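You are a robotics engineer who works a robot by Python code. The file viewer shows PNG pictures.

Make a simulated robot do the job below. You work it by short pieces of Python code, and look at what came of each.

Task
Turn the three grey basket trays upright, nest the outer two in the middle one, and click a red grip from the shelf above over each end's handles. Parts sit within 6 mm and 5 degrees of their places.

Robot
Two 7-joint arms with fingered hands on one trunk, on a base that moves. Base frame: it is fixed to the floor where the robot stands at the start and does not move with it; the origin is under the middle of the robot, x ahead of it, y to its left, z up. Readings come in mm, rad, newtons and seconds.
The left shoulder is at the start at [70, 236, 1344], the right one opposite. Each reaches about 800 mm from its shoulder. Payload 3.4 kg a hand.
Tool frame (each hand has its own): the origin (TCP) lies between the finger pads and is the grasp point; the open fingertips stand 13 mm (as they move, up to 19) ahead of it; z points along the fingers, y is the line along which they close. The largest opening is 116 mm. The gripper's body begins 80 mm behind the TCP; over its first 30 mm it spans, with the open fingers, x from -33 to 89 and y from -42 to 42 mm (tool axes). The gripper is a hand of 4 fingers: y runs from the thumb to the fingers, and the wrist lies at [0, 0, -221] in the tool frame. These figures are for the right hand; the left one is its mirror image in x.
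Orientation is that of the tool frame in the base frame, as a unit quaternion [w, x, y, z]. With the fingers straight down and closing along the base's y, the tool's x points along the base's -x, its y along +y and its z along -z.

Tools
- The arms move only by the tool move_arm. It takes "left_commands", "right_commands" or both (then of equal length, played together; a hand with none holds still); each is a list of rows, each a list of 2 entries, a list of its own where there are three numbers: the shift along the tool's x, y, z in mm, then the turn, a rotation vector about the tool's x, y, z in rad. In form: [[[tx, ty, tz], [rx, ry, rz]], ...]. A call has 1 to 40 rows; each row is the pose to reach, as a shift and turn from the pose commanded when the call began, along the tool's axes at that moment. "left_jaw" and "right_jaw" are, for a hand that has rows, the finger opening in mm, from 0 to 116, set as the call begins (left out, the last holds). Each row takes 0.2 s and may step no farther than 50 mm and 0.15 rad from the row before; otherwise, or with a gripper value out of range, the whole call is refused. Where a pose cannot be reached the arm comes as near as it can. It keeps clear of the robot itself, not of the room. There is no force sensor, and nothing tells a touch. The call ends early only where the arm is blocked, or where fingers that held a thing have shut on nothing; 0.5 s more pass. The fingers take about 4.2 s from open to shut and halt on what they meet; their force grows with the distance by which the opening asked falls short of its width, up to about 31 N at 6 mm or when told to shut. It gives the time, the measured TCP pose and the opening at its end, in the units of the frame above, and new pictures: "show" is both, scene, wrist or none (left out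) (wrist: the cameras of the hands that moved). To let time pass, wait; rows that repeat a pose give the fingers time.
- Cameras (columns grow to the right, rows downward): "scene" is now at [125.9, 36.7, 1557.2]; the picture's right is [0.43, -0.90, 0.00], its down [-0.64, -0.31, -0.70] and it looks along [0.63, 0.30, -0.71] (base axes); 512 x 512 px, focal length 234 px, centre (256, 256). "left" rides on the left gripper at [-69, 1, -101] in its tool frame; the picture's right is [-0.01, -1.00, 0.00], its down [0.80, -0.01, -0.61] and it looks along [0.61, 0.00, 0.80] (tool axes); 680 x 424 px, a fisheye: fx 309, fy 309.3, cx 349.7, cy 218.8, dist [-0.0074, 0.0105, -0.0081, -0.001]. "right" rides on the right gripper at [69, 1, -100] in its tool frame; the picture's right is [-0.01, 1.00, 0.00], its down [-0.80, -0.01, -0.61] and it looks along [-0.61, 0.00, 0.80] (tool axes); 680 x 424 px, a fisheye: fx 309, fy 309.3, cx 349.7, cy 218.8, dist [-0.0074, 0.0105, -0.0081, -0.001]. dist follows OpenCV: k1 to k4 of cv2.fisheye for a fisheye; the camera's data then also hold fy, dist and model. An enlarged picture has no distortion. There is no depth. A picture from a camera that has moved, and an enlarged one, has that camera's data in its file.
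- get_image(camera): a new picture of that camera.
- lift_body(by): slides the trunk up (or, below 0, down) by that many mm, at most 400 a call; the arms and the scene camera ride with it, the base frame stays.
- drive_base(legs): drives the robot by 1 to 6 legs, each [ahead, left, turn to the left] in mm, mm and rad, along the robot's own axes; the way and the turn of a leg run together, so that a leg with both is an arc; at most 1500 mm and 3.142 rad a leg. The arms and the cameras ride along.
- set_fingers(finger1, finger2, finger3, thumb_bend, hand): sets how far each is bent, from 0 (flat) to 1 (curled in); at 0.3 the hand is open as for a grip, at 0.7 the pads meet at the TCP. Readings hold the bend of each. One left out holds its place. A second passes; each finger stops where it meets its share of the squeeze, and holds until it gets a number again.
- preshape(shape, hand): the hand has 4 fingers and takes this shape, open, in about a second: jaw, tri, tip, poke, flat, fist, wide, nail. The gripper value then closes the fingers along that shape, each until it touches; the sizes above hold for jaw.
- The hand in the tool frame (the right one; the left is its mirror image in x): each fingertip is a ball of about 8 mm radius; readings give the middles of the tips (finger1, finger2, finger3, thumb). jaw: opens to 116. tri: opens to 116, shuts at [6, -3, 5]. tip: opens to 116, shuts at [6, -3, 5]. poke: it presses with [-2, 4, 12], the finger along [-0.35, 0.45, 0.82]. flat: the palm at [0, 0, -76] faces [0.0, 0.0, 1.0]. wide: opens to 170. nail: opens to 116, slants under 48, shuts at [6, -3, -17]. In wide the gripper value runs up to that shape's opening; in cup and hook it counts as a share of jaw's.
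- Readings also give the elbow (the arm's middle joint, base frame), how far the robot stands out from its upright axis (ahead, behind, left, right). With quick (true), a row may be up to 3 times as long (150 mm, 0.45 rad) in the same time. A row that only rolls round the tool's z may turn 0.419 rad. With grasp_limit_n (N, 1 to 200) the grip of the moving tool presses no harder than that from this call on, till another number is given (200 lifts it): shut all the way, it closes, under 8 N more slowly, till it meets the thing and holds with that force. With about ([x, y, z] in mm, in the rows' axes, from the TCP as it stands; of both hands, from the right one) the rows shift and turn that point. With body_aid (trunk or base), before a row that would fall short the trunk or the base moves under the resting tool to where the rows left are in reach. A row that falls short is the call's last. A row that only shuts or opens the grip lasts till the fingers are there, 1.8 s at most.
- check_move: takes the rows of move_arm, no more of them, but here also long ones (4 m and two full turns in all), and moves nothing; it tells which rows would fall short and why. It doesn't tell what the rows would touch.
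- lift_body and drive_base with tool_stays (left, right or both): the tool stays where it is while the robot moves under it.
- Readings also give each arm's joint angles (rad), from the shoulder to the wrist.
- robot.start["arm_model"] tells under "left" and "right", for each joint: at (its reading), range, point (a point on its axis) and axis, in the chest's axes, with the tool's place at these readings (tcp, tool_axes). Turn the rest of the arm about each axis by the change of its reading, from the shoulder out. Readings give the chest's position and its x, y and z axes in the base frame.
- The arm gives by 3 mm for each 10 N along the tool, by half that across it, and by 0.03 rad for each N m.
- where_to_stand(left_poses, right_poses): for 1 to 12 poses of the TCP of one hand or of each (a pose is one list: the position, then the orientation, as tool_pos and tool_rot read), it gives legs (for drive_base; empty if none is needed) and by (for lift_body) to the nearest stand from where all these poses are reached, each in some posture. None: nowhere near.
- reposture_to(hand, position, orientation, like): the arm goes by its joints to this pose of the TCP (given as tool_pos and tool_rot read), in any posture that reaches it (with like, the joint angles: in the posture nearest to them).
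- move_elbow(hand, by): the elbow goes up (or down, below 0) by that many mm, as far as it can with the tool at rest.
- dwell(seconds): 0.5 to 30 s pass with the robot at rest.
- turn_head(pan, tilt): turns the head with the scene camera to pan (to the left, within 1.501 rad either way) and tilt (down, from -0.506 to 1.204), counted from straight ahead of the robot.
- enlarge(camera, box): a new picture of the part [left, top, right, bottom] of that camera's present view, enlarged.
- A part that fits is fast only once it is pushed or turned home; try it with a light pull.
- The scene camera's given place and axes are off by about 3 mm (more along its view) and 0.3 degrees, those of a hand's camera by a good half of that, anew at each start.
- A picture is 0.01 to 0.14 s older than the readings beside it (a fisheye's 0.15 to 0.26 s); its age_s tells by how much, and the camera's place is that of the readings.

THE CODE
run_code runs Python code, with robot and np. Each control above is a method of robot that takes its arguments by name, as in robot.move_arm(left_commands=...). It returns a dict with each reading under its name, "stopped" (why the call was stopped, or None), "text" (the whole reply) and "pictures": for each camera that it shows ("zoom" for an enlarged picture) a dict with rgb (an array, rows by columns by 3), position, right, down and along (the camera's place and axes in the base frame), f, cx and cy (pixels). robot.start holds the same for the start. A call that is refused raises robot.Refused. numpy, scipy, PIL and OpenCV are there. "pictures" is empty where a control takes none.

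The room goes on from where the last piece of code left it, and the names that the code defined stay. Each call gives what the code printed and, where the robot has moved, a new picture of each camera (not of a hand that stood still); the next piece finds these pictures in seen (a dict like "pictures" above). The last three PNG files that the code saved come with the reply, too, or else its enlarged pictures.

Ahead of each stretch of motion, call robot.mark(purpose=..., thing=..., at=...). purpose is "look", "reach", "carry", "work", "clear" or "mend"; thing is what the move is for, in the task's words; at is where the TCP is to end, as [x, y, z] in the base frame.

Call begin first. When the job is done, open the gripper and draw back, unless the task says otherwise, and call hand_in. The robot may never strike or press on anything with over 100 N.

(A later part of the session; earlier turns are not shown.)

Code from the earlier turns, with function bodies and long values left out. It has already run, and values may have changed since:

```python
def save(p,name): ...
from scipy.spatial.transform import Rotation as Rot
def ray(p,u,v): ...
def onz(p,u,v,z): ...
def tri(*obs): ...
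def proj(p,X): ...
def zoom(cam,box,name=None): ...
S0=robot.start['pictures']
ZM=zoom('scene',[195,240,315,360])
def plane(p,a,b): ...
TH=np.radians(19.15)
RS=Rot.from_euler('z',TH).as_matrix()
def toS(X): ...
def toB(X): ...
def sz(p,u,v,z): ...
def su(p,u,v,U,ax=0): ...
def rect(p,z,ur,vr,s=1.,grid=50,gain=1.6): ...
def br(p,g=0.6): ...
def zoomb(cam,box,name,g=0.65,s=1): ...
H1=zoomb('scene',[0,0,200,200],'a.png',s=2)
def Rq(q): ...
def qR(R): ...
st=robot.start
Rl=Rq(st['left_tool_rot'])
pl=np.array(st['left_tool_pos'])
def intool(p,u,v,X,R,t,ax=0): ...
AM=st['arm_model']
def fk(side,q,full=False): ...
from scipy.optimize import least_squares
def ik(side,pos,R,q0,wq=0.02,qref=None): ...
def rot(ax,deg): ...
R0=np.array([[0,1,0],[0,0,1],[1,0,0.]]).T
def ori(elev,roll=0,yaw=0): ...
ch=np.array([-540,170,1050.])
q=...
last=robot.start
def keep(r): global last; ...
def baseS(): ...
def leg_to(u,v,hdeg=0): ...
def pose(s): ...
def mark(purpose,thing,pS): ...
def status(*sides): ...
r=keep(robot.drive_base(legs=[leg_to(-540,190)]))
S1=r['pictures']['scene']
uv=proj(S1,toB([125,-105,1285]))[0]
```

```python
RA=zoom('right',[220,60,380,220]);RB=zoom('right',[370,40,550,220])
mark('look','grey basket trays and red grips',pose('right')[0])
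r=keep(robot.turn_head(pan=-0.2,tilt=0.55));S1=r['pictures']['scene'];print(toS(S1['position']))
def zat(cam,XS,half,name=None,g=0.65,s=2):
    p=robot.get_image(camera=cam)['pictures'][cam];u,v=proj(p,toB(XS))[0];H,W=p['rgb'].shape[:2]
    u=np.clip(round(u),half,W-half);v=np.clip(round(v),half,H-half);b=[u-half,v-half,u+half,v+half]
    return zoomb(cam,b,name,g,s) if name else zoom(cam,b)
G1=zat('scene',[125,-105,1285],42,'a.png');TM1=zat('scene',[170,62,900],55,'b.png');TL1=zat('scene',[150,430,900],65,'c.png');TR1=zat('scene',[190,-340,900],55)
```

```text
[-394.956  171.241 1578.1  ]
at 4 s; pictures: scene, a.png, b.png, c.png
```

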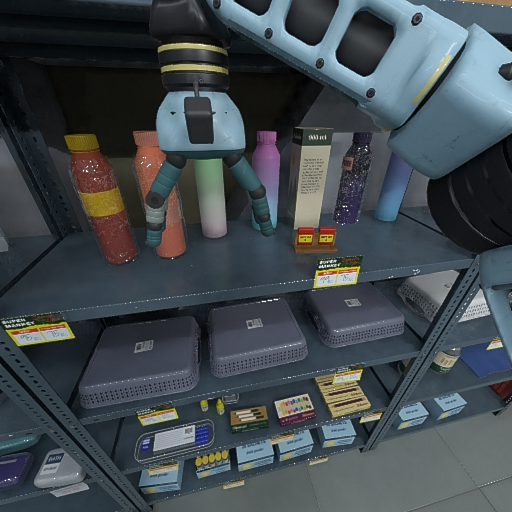

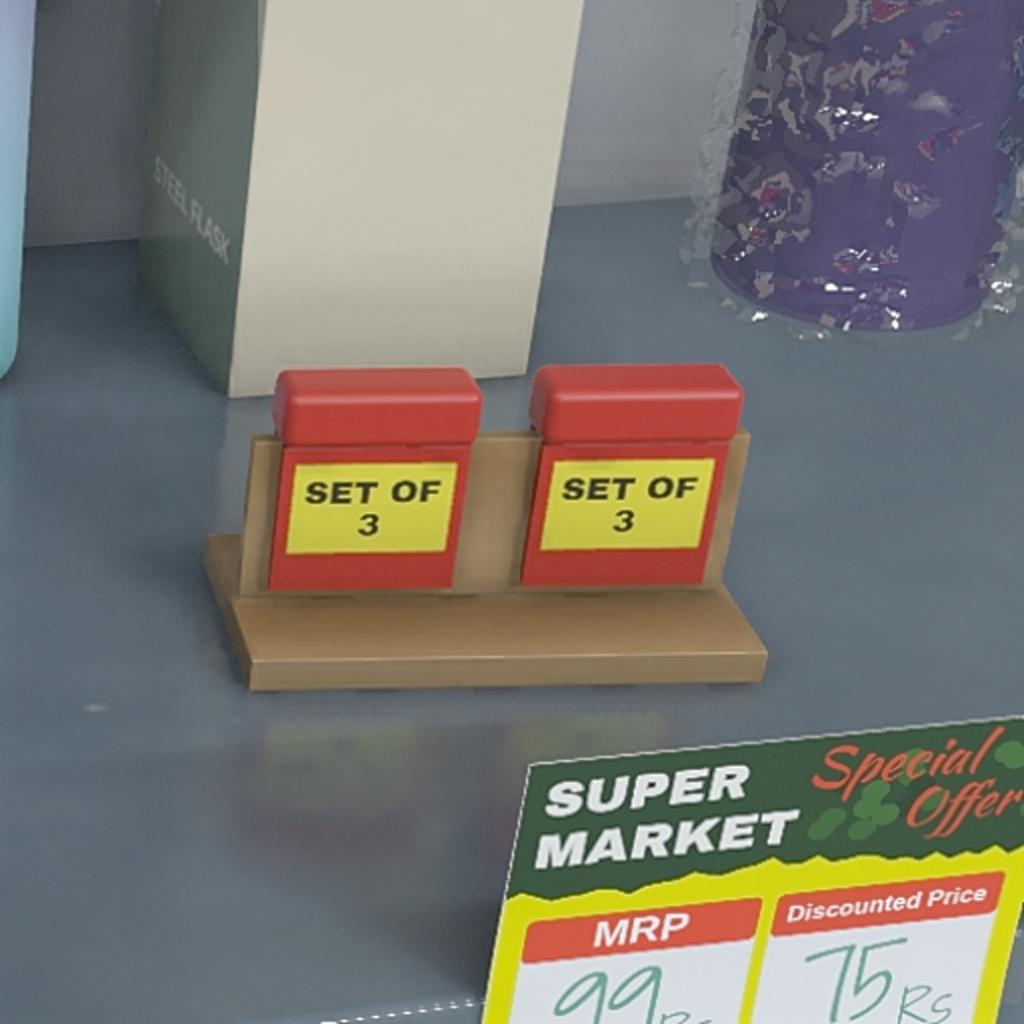

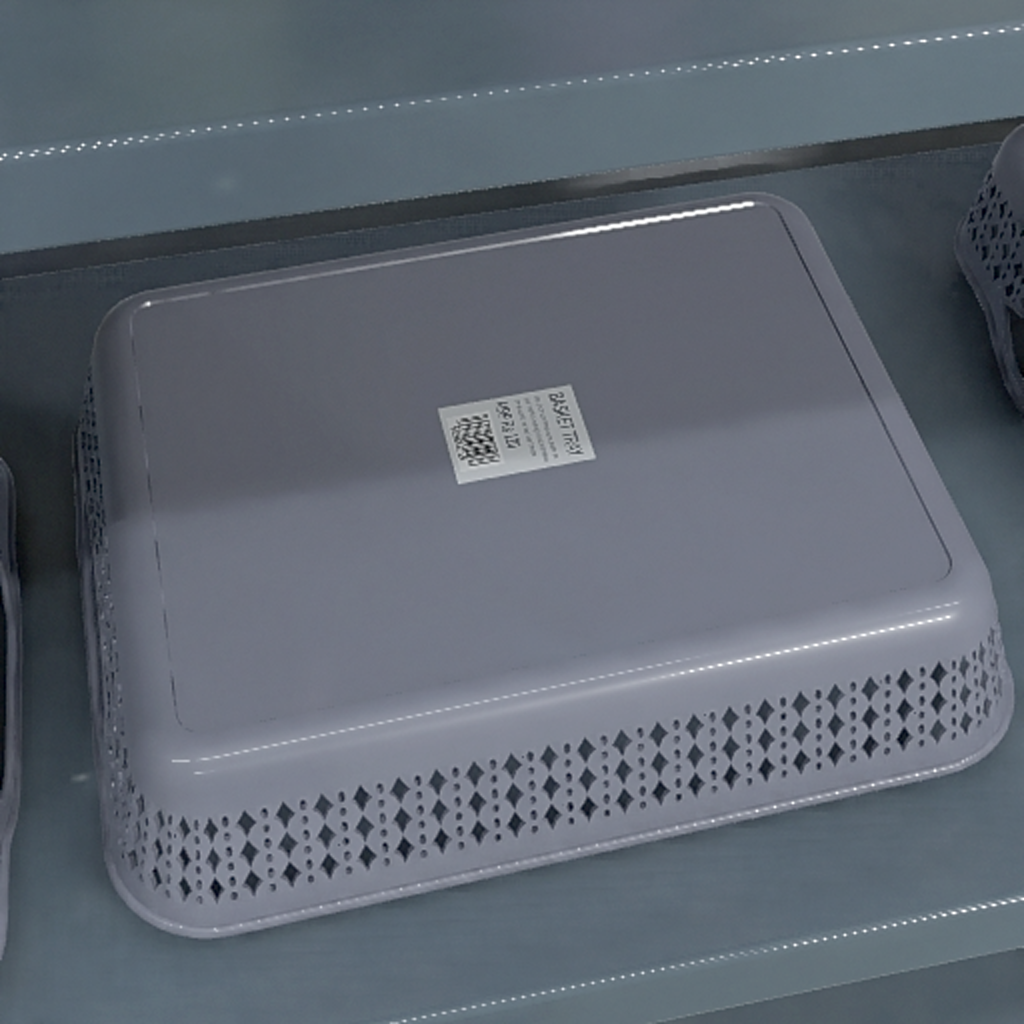

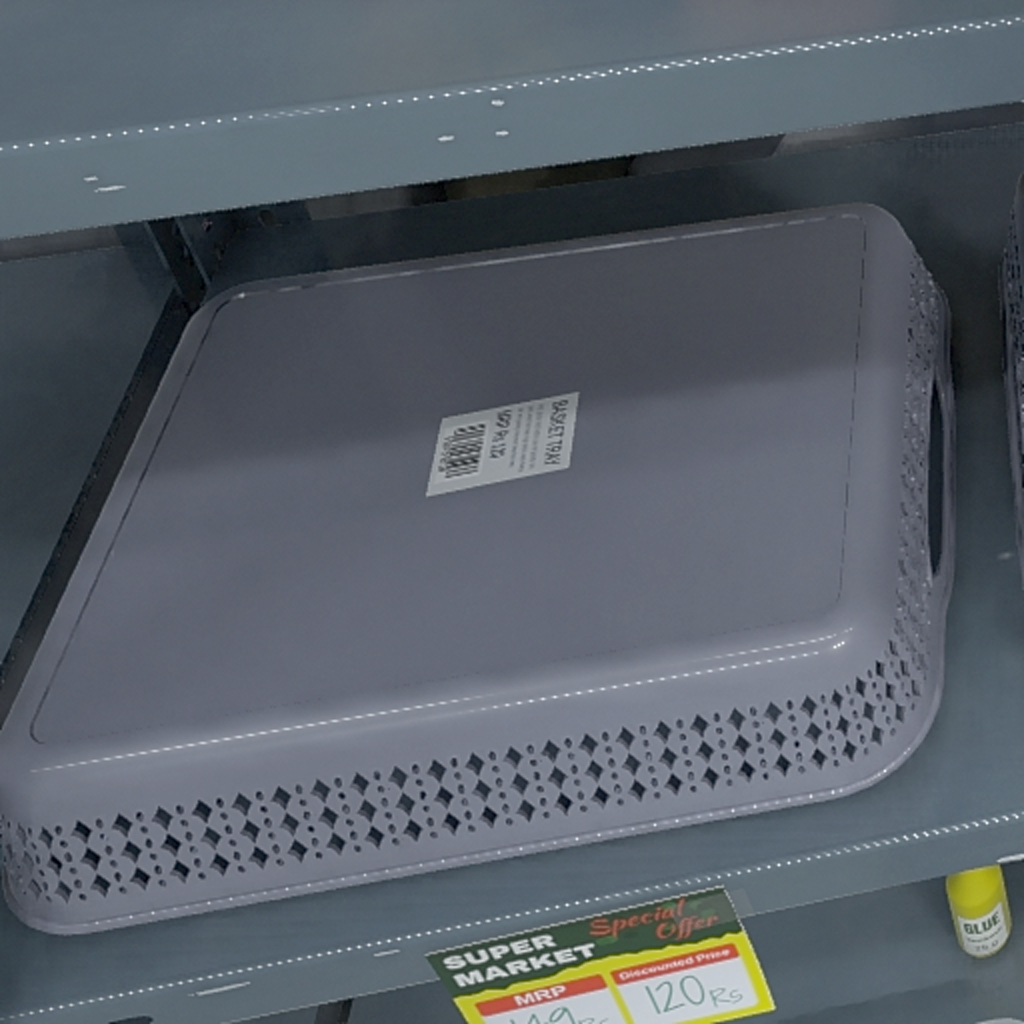

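```python
p,_=pose('right')
mark('reach','middle grey basket tray',p+[0,0,-330])
r=keep(robot.lift_body(by=-330));status()
S2=robot.get_image(camera='scene')['pictures']['scene'];print(toS(S2['position']))
TM2=zat('scene',[150,62,900],75,'a.png');TL2=zat('scene',[120,450,900],95,'b.png');TR2=zat('scene',[150,-350,900],70,'c.png')
```

```text
t 8.4 base [-537.371  183.328   -0.3  ] chest [-534.451  189.3   1013.5  ]
left [-243.7    477.256 1122.5  ] z [-0.002 -0.002 -1.   ] y [ 0.005  1.    -0.002] w 115.9 q [0.22, 2.33, 0.517, 1.812, -0.574, 1.943, -1.0] elb [-484.992  612.177 1211.4  ]
right [-123.31   170.064 1128.2  ] z [-0.003 -0.004 -1.   ] y [ 0.007  1.    -0.004] w 116.1 q [2.344, 0.131, -1.553, 1.065, 2.231, -2.012, -0.48] elb [-270.248  -58.587 1204.   ]
[-395.748  171.093 1247.8  ]
at 8 s; pictures: scene, right, left, a.png, b.png, c.png
```

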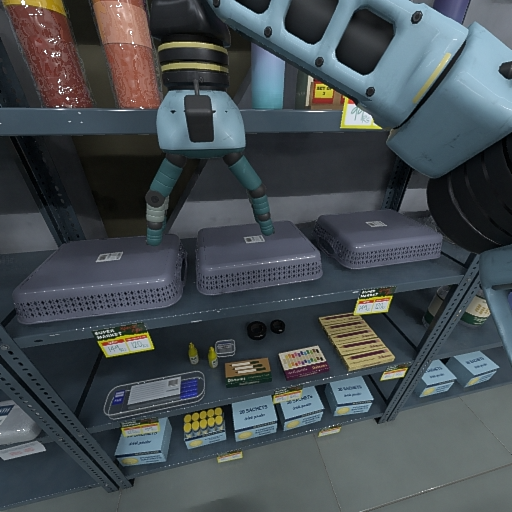

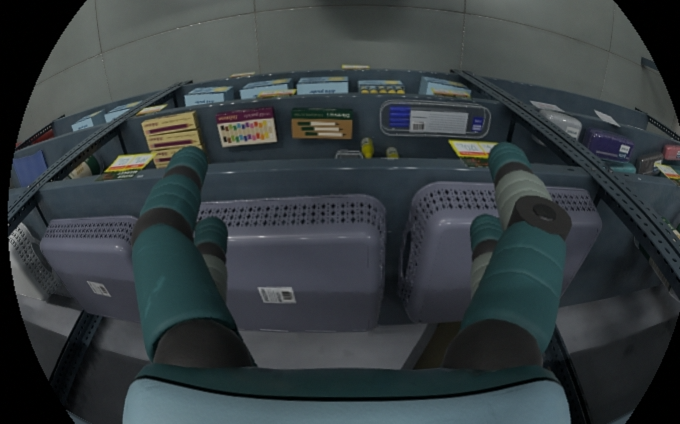

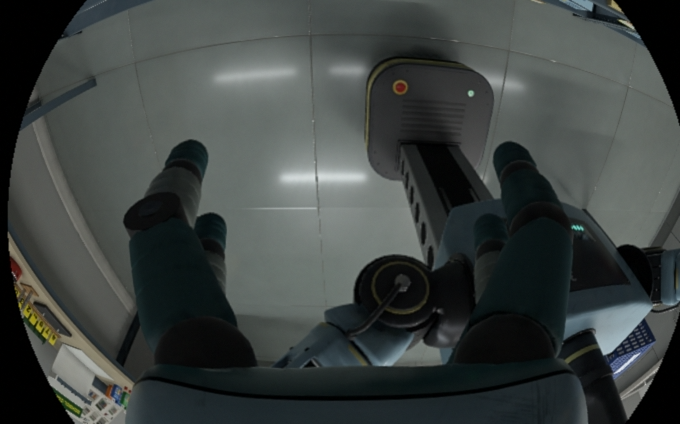

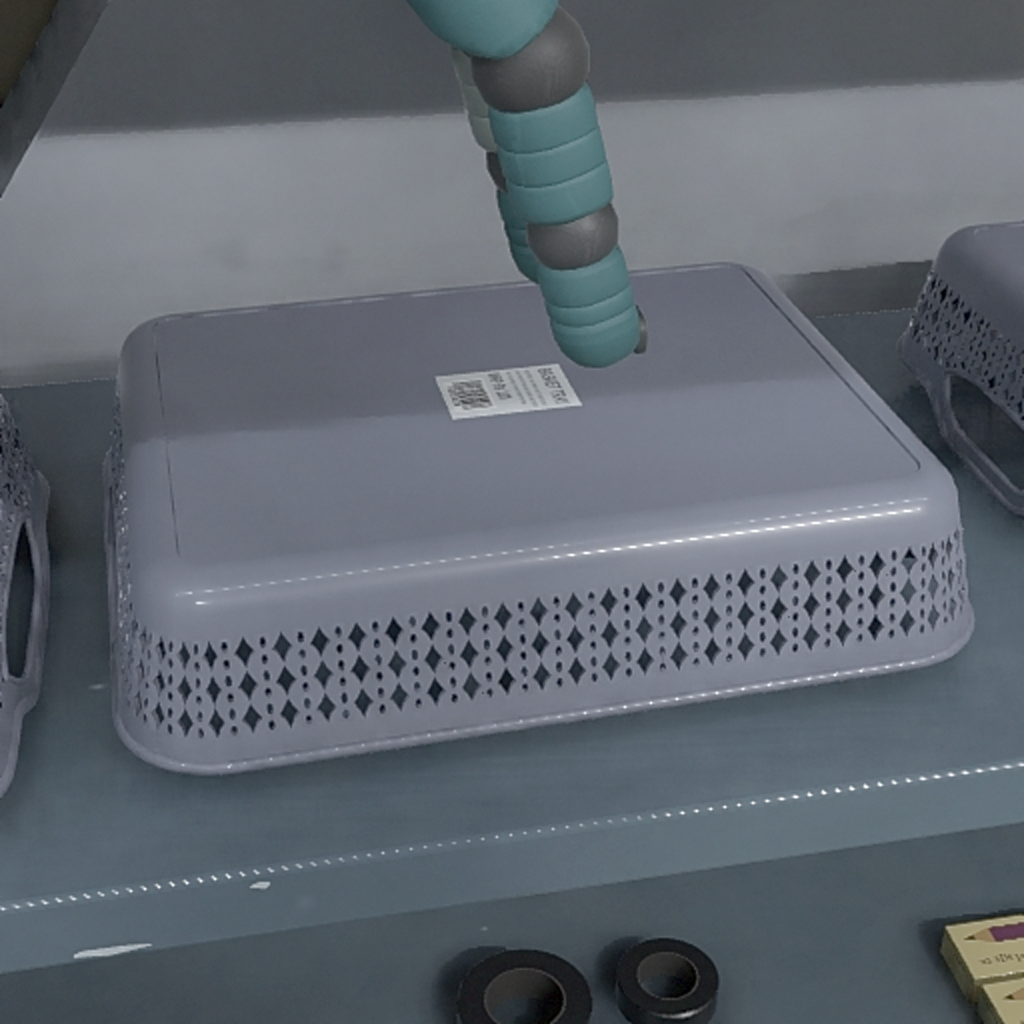

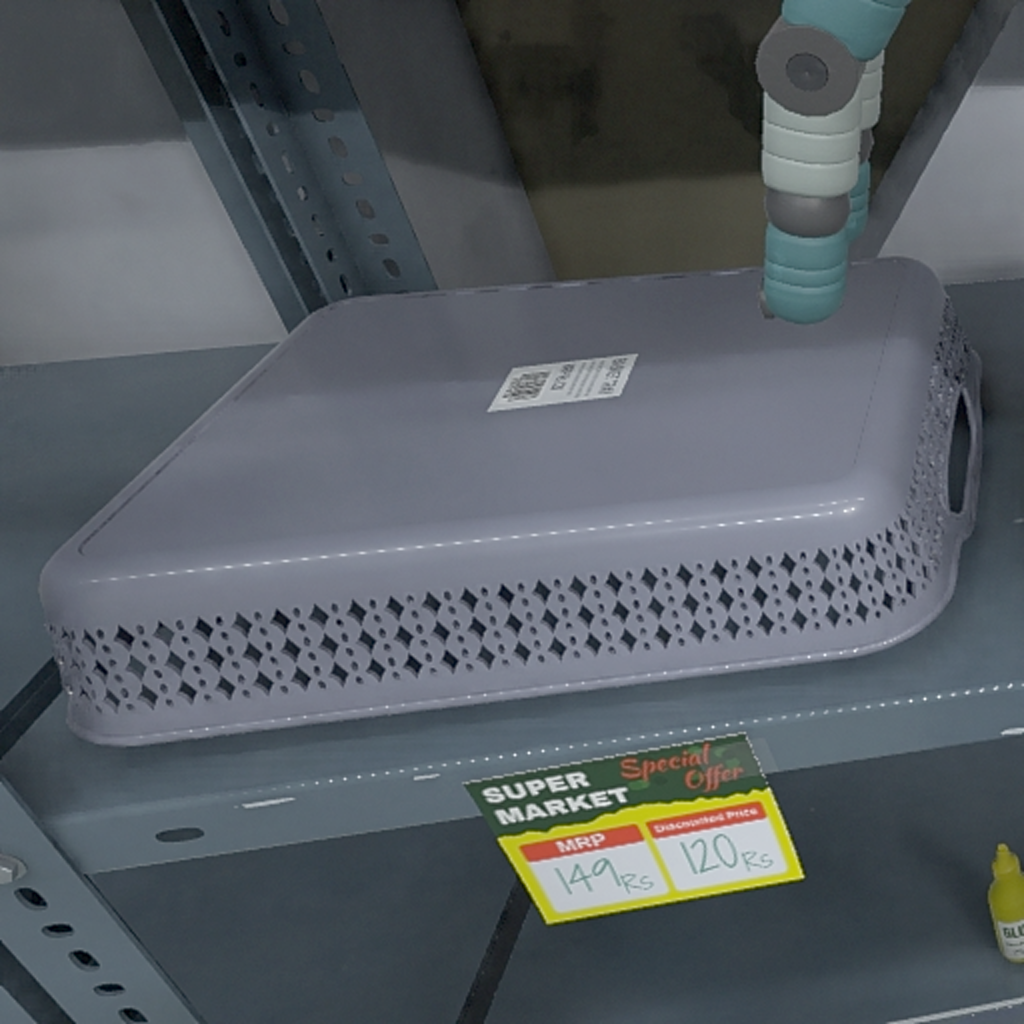

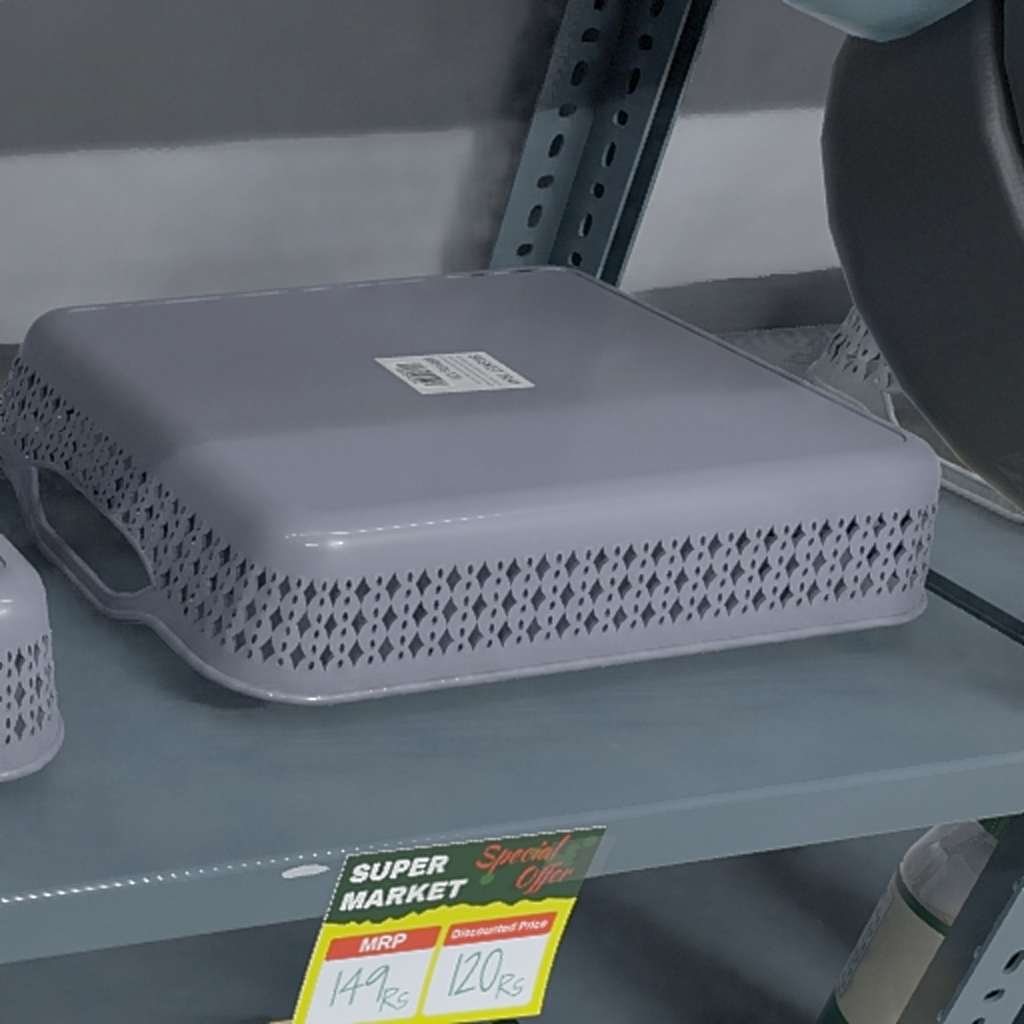

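```python
RW2=seen['right']
def triS(*obs):
    x,e=tri(*obs);return toS(x),e
def h(p,u,v): return (p,u/2,v/2)
print('mid label')
for a,b,c in [((438,407),(435,376),(217,130)),((571,385),(559,363),(282,134)),((596,459),(582,405),(280,171)),((458,484),(452,419),(212,167))]:
    print(*triS(h(TM1,*a),h(TM2,*b)),*triS(h(TM1,*a),h(TM2,*b),(ZM,*c)))
print('mid base line corners')
for a,b in [((133,312),(156,322)),((778,208),(742,268)),((950,573),(920,466)),((180,725),(180,556))]:
    print(*triS(h(TM1,*a),h(TM2,*b)))
print('left label')
for a,b in [((443,417),(511,368)),((579,392),(639,353)),((569,467),(622,396)),((426,497),(487,412))]:
    print(*triS(h(TL1,*a),h(TL2,*b)))
print('shelf spot',*triS(h(TM1,81,778),h(TM2,98,686)))
print('tag',*triS(h(TL1,426,953),h(TL2,463,782)),*triS(h(TL1,724,887),h(TL2,748,734)))
def line2(p1,a1,b1,p2,pts):
    n,c=plane(p1,np.array(a1)/2,np.array(b1)/2);out=[]
    for a in pts:
        o,d=ray(p2,a[0]/2,a[1]/2);out.append(toS(o+d*(c-n@o)/(n@d)))
    return np.array(out)
print('edge',line2(TM1,(400,1021),(1020,899),TM2,[(5,907),(1020,767)]))
print('edgeL',line2(TL1,(5,1017),(1020,816),TL2,[(300,784),(1020,686)]))
print('mid rim',line2(TM1,(240,927),(950,765),TM2,[(240,766),(920,660)]))
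print('left rim',line2(TL1,(90,929),(830,792),TL2,[(150,740),(840,654)]))
print('right label',[sz(TR2,u/2,v/2,947) for u,v in [(374,358),(486,351),(536,386),(421,394)]])
print('right tag',su(TR2,346/2,853/2,0),su(TR2,606/2,826/2,0))
W1=zoomb('right',[225,185,425,345],'a.png',s=1.5);W2=zoomb('right',[540,140,650,260],'b.png',s=1.5);W3=zoomb('right',[10,170,140,310],'c.png',s=1.5)
```

```text
mid label
[182.334  86.813 950.41 ] [0.4, 0.4] [180.902  87.153 951.382] [0.5, 0.6, 0.3]
[182.171  34.962 951.272] [0.6, 0.6] [182.209  35.041 951.344] [0.5, 0.7, 0.2]
[145.407  33.855 950.656] [0.4, 0.4] [146.054  33.49  950.033] [0.6, 0.3, 0.4]
[144.218  86.025 950.642] [0.2, 0.2] [143.494  86.052 950.988] [0.5, 0.2, 0.4]
mid base line corners
[254.512 197.795 951.87 ] [0.3, 0.3]
[262.17  -71.869 950.964] [0.0, 0.0]
[ 67.855 -74.347 954.479] [0.4, 0.4]
[ 62.296 191.985 953.767] [0.3, 0.3]
left label
[160.147 446.093 950.965] [0.2, 0.2]
[161.916 393.304 951.355] [0.6, 0.6]
[126.707 391.933 949.554] [0.6, 0.6]
[122.561 443.899 950.725] [0.3, 0.3]
shelf spot [110.723 231.183 867.799] [0.4, 0.4]
tag [ -0.112 441.052 857.81 ] [0.0, 0.0] [  0.341 337.165 860.641] [0.7, 0.7]
edge [[  4.529 259.232 862.799]
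 [  2.699 -98.343 861.809]]
edgeL [[  2.026 494.665 866.873]
 [  2.063 229.617 864.047]]
mid rim [[ 32.494 179.647 885.334]
 [ 41.377 -72.998 885.659]]
left rim [[ 16.016 543.001 886.23 ]
 [ 13.822 298.302 884.309]]
right label [array([ 216.497, -314.663,  947.   ]), array([ 213.565, -368.124,  947.   ]), array([ 175.97 , -364.724,  947.   ]), array([ 178.452, -311.658,  947.   ])]
right tag [   0.    -183.837  864.857] [   0.    -288.694  859.803]
at 8 s; pictures: a.png, b.png, c.png
```

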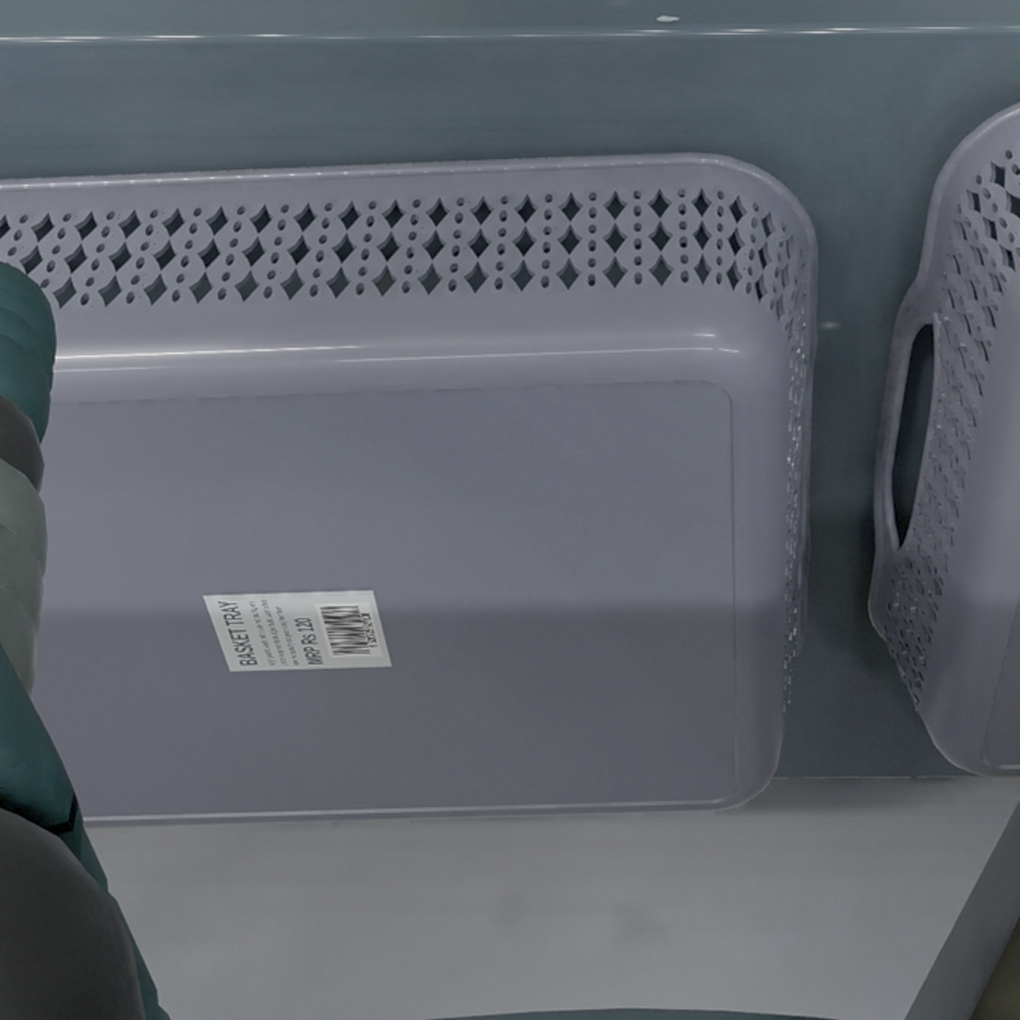

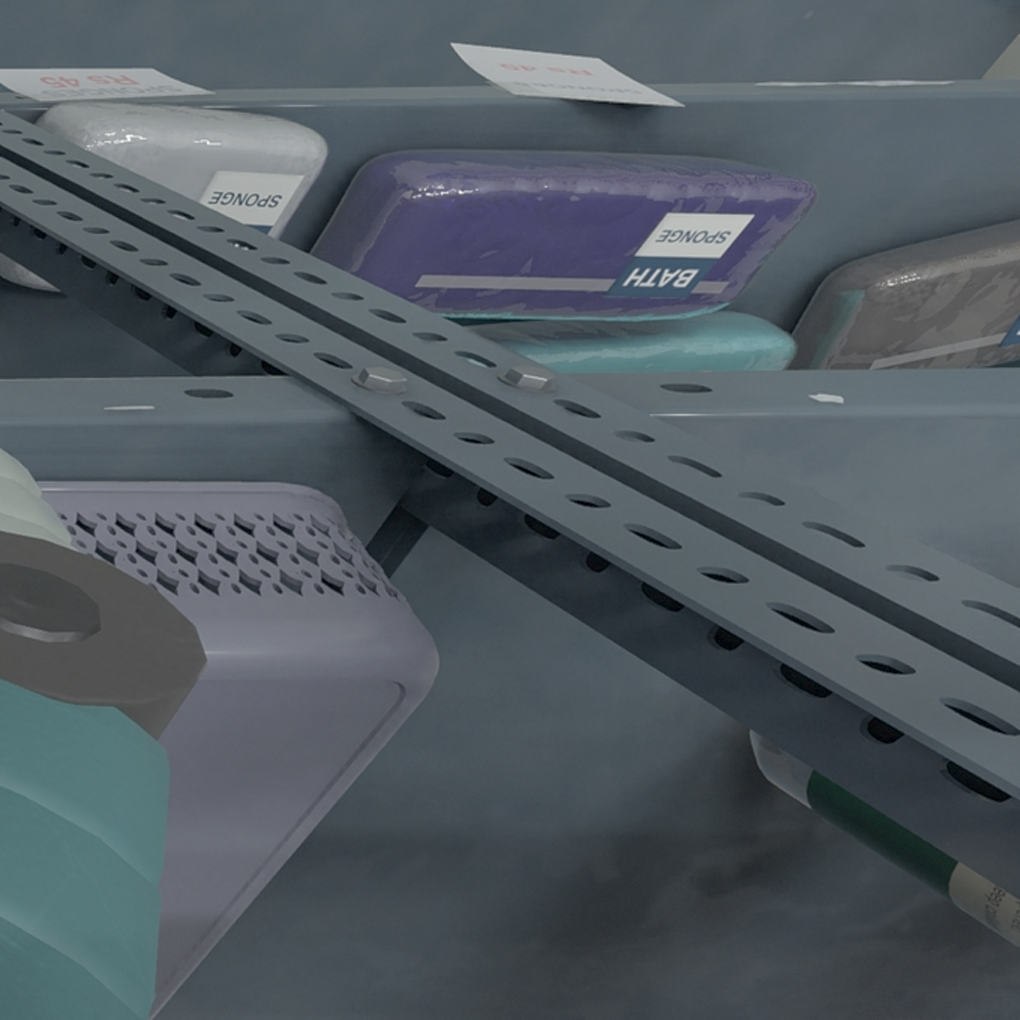

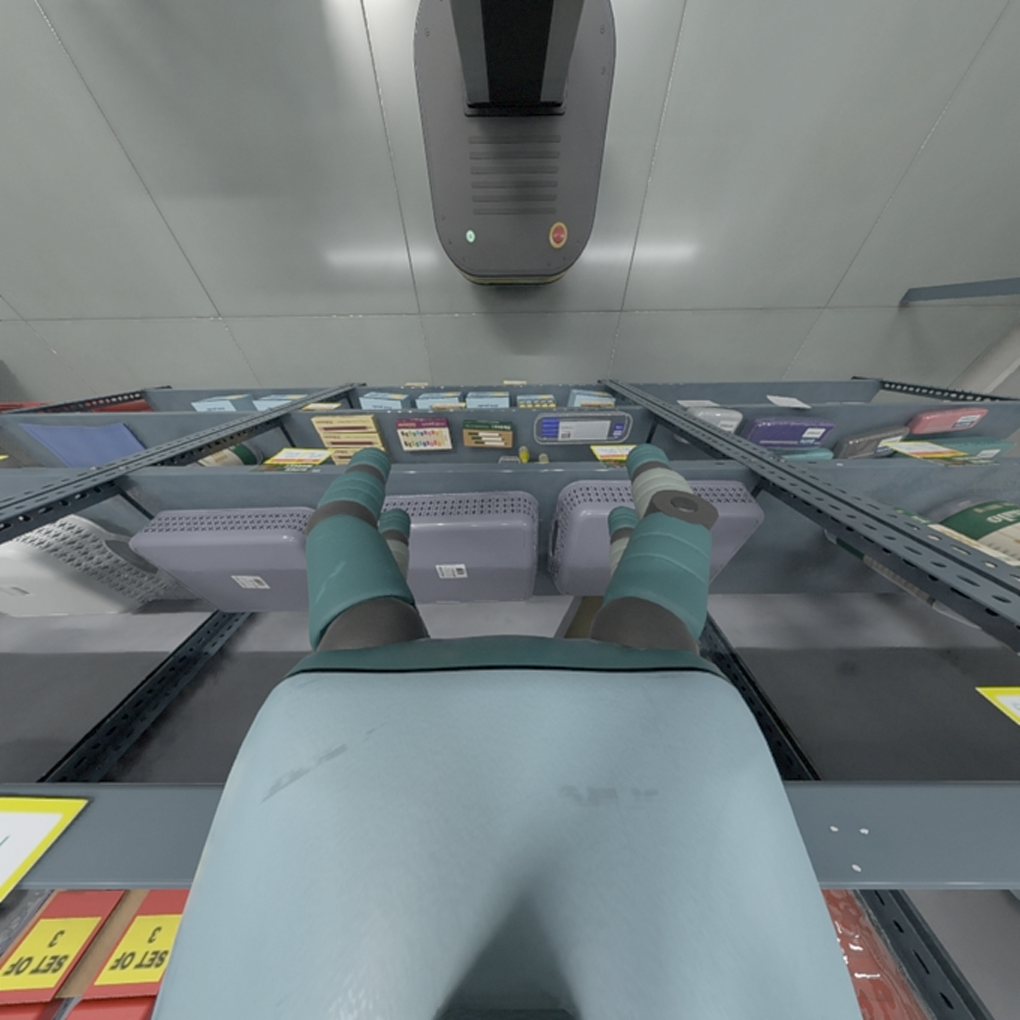

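```python
def w(p,u,v): return (p,u/1.5,v/1.5)
for a,b,c in [((438,407),(435,376),(391,666)),((571,385),(559,363),(231,671)),((596,459),(582,405),(203,596)),((458,484),(452,419),(372,590))]:
    print(*triS(h(TM1,*a),h(TM2,*b),w(W1,*c)),sz(*w(W1,*c),951))
print('post L',su(*w(W2,362,415),0),su(*w(W2,900,735),0),'edge',sz(*w(W1,100,38),864),sz(*w(W1,900,31),864),'back',sz(*w(W1,850,776),865))
print('rim',sz(*w(W1,60,175),884),sz(*w(W1,660,153),884),sz(*w(W1,817,270),884),'left handle',sz(*w(W1,876,480),867))
from scipy.interpolate import CubicSpline,PchipInterpolator
from scipy.spatial.transform import Slerp,RotationSpline
CMD={s:pose(s) for s in ('left','right')}
def path(start,wps,step=40,astep=0.12,n=None,smooth=True,ease=True):
    P=[np.array(start[0],float)]+[np.array(a[0],float) for a in wps];Rs=Rot.from_matrix([start[1]]+[a[1] for a in wps])
    d=[max(np.linalg.norm(P[i+1]-P[i])/step,(Rs[i+1]*Rs[i].inv()).magnitude()/astep,1e-3) for i in range(len(P)-1)]
    T=np.r_[0,np.cumsum(d)];tt=np.linspace(0,T[-1],600)
    fp=PchipInterpolator(T,np.array(P)) if smooth else (lambda t:np.stack([np.interp(t,T,np.array(P)[:,k]) for k in range(3)],-1))
    fr=Slerp(T,Rs)
    pp=fp(tt);rr=fr(tt)
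    c=np.r_[0,np.cumsum(np.maximum(np.linalg.norm(np.diff(pp,axis=0),axis=1)/step,(rr[1:]*rr[:-1].inv()).magnitude()/astep)+1e-9)]
    if n is None: n=max(1,int(np.ceil(c[-1]+(0.9 if ease and c[-1]>2 else 0))))
    wts=np.ones(n)
    if ease and n>3: wts[0]=.6;wts[-1]=.5
    t=np.interp(np.cumsum(wts)/wts.sum()*c[-1],c,tt).clip(0,T[-1])
    return list(zip(fp(t),fr(t).as_matrix()))
def rows(start,ps):
    p0,Ra=start
    return [[[float(a) for a in Ra.T@(p-p0)],[float(a) for a in Rot.from_matrix(Ra.T@R).as_rotvec()]] for p,R in ps]
def mk(left=None,right=None,**k):
    W={s:x for s,x in (('left',left),('right',right)) if x}
    ps={s:path(pose(s),x,**k) for s,x in W.items()}
    if len(ps)==2:
        k=dict(k);k['n']=max(len(a) for a in ps.values());ps={s:path(pose(s),x,**k) for s,x in W.items()}
    return {s+'_commands':rows(pose(s),ps[s]) for s in ps},ps
def chk(left=None,right=None,**k):
    a,ps=mk(left,right,**k);r=robot.check_move(**a);print([len(x) for x in ps.values()],r['text']);return r
def go(left=None,right=None,kw={},**k):
    a,ps=mk(left,right,**k);r=keep(robot.move_arm(**a,**kw));status(*ps.keys())
    for s in ps:
        p,R=pose(s);print('  err',s,p-ps[s][-1][0],np.degrees(Rot.from_matrix(R@ps[s][-1][1].T).as_rotvec()))
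    return r
def sim(side,ps,q=None,chest=None,every=3):
    q=np.array(last[side+'_joint angles'] if q is None else q);c=toS(last['chest position']) if chest is None else np.array(chest,float)
    for i,(p,R) in enumerate(ps):
        q,e1,e2=ik(side,p-c,R,q)
        if i%every==0 or i==len(ps)-1: print(i,p.round(),'wr',(p-221*R[:,2]).round(),q.round(2),round(e1),round(e2),'elb',(fk(side,q,True)[2][3]+c).round())
    return q
for roll in (0,180,90):
    print('roll',roll)
    wp=[([-20,90,1030],ori(-58,roll if roll!=90 else 60)),([185,55,1000],ori(-42,roll)),([185,55,980],ori(-42,roll)),([82,45,980],ori(-42,roll)),([60,45,1005],ori(-40,roll)),
        ([-95,20,985],ori(-25,0 if roll==90 else roll,-10)),([-125,10,880],ori(15,0 if roll==90 else roll,-15)),([-85,45,840],ori(70,0 if roll==90 else roll)),([-58,45,925],ori(72,0 if roll==90 else roll))]
    r=chk(right=wp,n=40);sim('right',path(pose('right'),wp,n=40))
print(r.keys())
```

```text
[180.66   86.442 949.663] [2.0, 1.4, 3.3] [173.709  86.648 951.   ]
[181.224  34.872 950.242] [1.6, 1.4, 2.7] [175.716  36.047 951.   ]
[143.752  33.881 950.538] [1.5, 0.9, 2.2] [139.754  34.501 951.   ]
[141.884  85.745 950.797] [1.8, 1.0, 2.8] [137.552  85.387 951.   ]
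post L [  0.    576.334 861.053] [   0.     573.348 1018.79 ] edge [ -0.715  11.275 864.   ] [ -0.232 241.293 864.   ] back [367.258 254.094 865.   ]
rim [ 33.104  -2.56  884.   ] [ 27.544 172.215 884.   ] [ 70.445 219.901 884.   ] left handle [179.292 249.329 867.   ]
roll 0
[40] right hand would fall short: row 25, 26, 27, 28, 29, 30, 31, 32, 33, 34, 35, 36, 37, 38, 39, 40 (row 25: joint 4 at its end (1 is at the shoulder); short by 25.0 mm and 0.087 rad; another posture of the arm reaches the last pose; with body_aid the robot looks for a place from which the rows are in reach)
right fingertips at the last pose, as now bent (base frame): [[305.0, 173.0, 950.0], [318.0, 137.0, 950.0], [437.0, 179.0, 909.0], [424.0, 215.0, 910.0]]
0 [-123.  167. 1123.] wr [-127.  163. 1344.] [ 2.34  0.17 -1.57  1.13  2.23 -1.97 -0.39] 0 0 elb [-270.  -68. 1205.]
3 [-114.  148. 1097.] wr [-146.  128. 1314.] [ 2.36  0.37 -1.63  1.43  2.19 -1.74  0.01] 0 0 elb [-280. -122. 1202.]
6 [ -92.  129. 1072.] wr [-157.  104. 1282.] [ 2.4   0.5  -1.71  1.63  2.09 -1.56  0.39] 0 0 elb [-293. -155. 1197.]
9 [ -59.  109. 1049.] wr [-154.   92. 1248.] [ 2.42  0.56 -1.82  1.74  1.94 -1.42  0.78] 0 0 elb [-300. -170. 1195.]
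12 [  -8.   86. 1027.] wr [-131.   86. 1211.] [ 2.41  0.55 -1.94  1.76  1.75 -1.31  1.14] 0 0 elb [-295. -169. 1191.]
15 [ 122.   64. 1017.] wr [ -25.   64. 1182.] [ 2.22  0.42 -2.01  1.35  1.6  -1.1   0.94] 0 0 elb [-253. -137. 1162.]
18 [141.  50. 980.] wr [ -24.   50. 1128.] [ 2.18  0.48 -2.09  1.46  1.4  -0.94  1.09] 0 0 elb [-251. -152. 1148.]
21 [  20.   42. 1003.] wr [-158.   50. 1134.] [ 2.43  0.72 -2.1   2.07  1.21 -1.14  1.47] 0 0 elb [-312. -210. 1173.]
24 [-97.  19. 983.] wr [-297.   55. 1070.] [ 2.49  0.71 -2.05  2.49  1.07 -1.56  1.96] 17 5 elb [-320. -208. 1183.]
27 [-120.   12.  918.] wr [-335.   62.  919.] [ 2.31 -0.13 -2.51  2.49  0.84 -1.99  2.97] 22 6 elb [-252.    3. 1178.]
30 [-124.   12.  872.] wr [-323.   59.  789.] [ 2.29 -0.28 -2.55  2.44  0.91 -1.99  2.98] 40 18 elb [-258.   42. 1168.]
33 [-111.   29.  850.] wr [-268.   53.  696.] [ 2.29 -0.38 -2.55  2.32  0.92 -1.99  2.98] 71 35 elb [-265.   68. 1159.]
36 [-89.  45. 840.] wr [-177.   48.  638.] [ 2.3  -0.38 -2.55  2.23  0.83 -1.99  2.98] 100 52 elb [-266.   68. 1161.]
39 [-58.  45. 925.] wr [-126.   45.  715.] [ 2.49 -0.38 -2.55  2.24  0.82 -1.99  2.98] 93 47 elb [-299.   68. 1197.]
roll 180
[40] right hand would fall short: row 25, 26, 27, 28, 29, 30, 31, 32, 33, 34, 35, 36, 37, 38, 39, 40 (row 25: joint 4 at its end (1 is at the shoulder); short by 25.0 mm and 0.087 rad; another posture of the arm reaches the last pose; with body_aid the robot looks for a place from which the rows are in reach)
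right fingertips at the last pose, as now bent (base frame): [[437.0, 179.0, 909.0], [424.0, 215.0, 910.0], [305.0, 173.0, 950.0], [318.0, 137.0, 950.0]]
0 [-123.  167. 1123.] wr [-127.  172. 1344.] [ 2.36  0.14 -1.6   1.1   2.23 -1.99 -0.56] 0 0 elb [-273.  -59. 1208.]
3 [-114.  148. 1097.] wr [-147.  170. 1314.] [ 2.33  0.24 -1.59  1.32  2.09 -1.92 -0.88] 0 0 elb [-270.  -85. 1202.]
6 [ -92.  129. 1073.] wr [-157.  155. 1282.] [ 2.3   0.34 -1.59  1.52  1.92 -1.83 -1.21] 0 0 elb [-267. -114. 1191.]
9 [ -59.  109. 1050.] wr [-154.  127. 1249.] [ 2.24  0.47 -1.6   1.68  1.75 -1.7  -1.59] 0 0 elb [-265. -146. 1173.]
12 [ -11.   87. 1028.] wr [-132.   87. 1212.] [ 2.17  0.6  -1.64  1.76  1.57 -1.51 -1.98] 0 0 elb [-266. -179. 1148.]
15 [ 120.   64. 1017.] wr [ -26.   64. 1182.] [ 2.04  0.48 -1.72  1.36  1.39 -1.26 -2.21] 0 0 elb [-237. -149. 1125.]
18 [143.  50. 980.] wr [ -22.   50. 1128.] [ 1.97  0.54 -1.78  1.45  1.22 -1.11 -2.11] 0 0 elb [-236. -166. 1105.]
21 [  22.   42. 1003.] wr [-156.   50. 1134.] [ 2.12  0.8  -1.77  2.06  1.09 -1.33 -1.77] 0 0 elb [-286. -226. 1119.]
24 [-97.  19. 983.] wr [-297.   55. 1071.] [ 2.1   0.81 -1.72  2.49  0.93 -1.78 -1.34] 17 5 elb [-284. -226. 1116.]
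27 [-120.   12.  918.] wr [-335.   62.  920.] [ 2.31 -0.12 -2.51  2.49  0.83 -1.99 -0.18] 22 7 elb [-252.    1. 1178.]
30 [-124.   12.  872.] wr [-323.   59.  789.] [ 2.32 -0.38 -2.55  2.47  1.03 -1.99  0.1 ] 31 15 elb [-269.   68. 1165.]
33 [-111.   29.  851.] wr [-268.   53.  697.] [ 2.32 -0.38 -2.55  2.37  0.98 -1.99  0.09] 62 34 elb [-269.   68. 1164.]
36 [-89.  45. 840.] wr [-177.   48.  638.] [ 2.32 -0.38 -2.55  2.26  0.91 -1.99  0.07] 92 52 elb [-270.   68. 1166.]
39 [-58.  45. 925.] wr [-126.   45.  715.] [ 2.52 -0.38 -2.55  2.27  0.88 -1.99  0.04] 86 47 elb [-303.   68. 1201.]
roll 90
[40] right hand would fall short: row 28, 29, 30, 31, 32, 33, 34, 35, 36, 37, 38, 39, 40 (row 28: joint 4 at its end (1 is at the shoulder); short by 5.0 mm and 0.052 rad; another posture of the arm reaches the last pose; with body_aid the robot looks for a place from which the rows are in reach)
right fingertips at the last pose, as now bent (base frame): [[305.0, 173.0, 950.0], [318.0, 137.0, 950.0], [437.0, 179.0, 909.0], [424.0, 215.0, 910.0]]
0 [-123.  169. 1125.] wr [-125.  163. 1346.] [ 2.34  0.16 -1.57  1.1   2.24 -1.97 -0.37] 0 0 elb [-270.  -65. 1205.]
3 [-117.  159. 1107.] wr [-139.  125. 1324.] [ 2.38  0.36 -1.64  1.37  2.27 -1.73  0.19] 0 0 elb [-281. -117. 1205.]
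6 [-102.  143. 1087.] wr [-156.   97. 1296.] [ 2.44  0.5  -1.74  1.59  2.22 -1.51  0.73] 0 0 elb [-301. -155. 1205.]
9 [ -78.  124. 1065.] wr [-164.   84. 1265.] [ 2.52  0.57 -1.88  1.75  2.1  -1.34  1.3 ] 0 0 elb [-318. -173. 1208.]
12 [ -42.  102. 1042.] wr [-153.   85. 1233.] [ 2.58  0.54 -2.03  1.79  1.97 -1.24  1.87] 0 0 elb [-323. -167. 1216.]
15 [  58.   74. 1022.] wr [ -79.   70. 1195.] [ 2.47  0.45 -2.18  1.59  1.81 -1.05  2.27] 0 0 elb [-294. -145. 1205.]
18 [167.  53. 980.] wr [   2.   53. 1128.] [ 2.25  0.33 -2.29  1.31  1.63 -0.79  2.58] 0 0 elb [-249. -116. 1167.]
21 [  30.   44. 1005.] wr [-142.   53. 1144.] [ 2.65  0.54 -2.36  1.98  1.43 -0.92  2.8 ] 0 0 elb [-334. -171. 1220.]
24 [ -37.   35. 1000.] wr [-218.   64. 1124.] [ 2.84  0.53 -2.4   2.28  1.34 -1.02  2.54] 0 0 elb [-375. -170. 1242.]
27 [-84.  23. 990.] wr [-277.   59. 1091.] [ 2.95  0.5  -2.42  2.49  1.23 -1.11  2.23] 5 1 elb [-398. -164. 1253.]
30 [-116.   13.  930.] wr [-332.   62.  943.] [ 2.36 -0.02 -2.44  2.49  0.84 -1.93  2.84] 26 8 elb [-259.  -24. 1192.]
33 [-122.   15.  865.] wr [-312.   56.  761.] [ 2.29 -0.35 -2.55  2.39  0.95 -1.99  2.98] 50 22 elb [-263.   61. 1162.]
36 [-97.  41. 842.] wr [-210.   51.  652.] [ 2.29 -0.38 -2.55  2.25  0.86 -1.99  2.98] 90 46 elb [-265.   68. 1160.]
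39 [-58.  45. 925.] wr [-126.   45.  715.] [ 2.49 -0.38 -2.55  2.24  0.82 -1.99  2.98] 93 47 elb [-299.   68. 1197.]
dict_keys(['stopped', 'text', 'right hand would fall short', 'right fingertips at the last pose, as now bent (base frame)', 'pictures'])
at 8 s; pictures: scene
```

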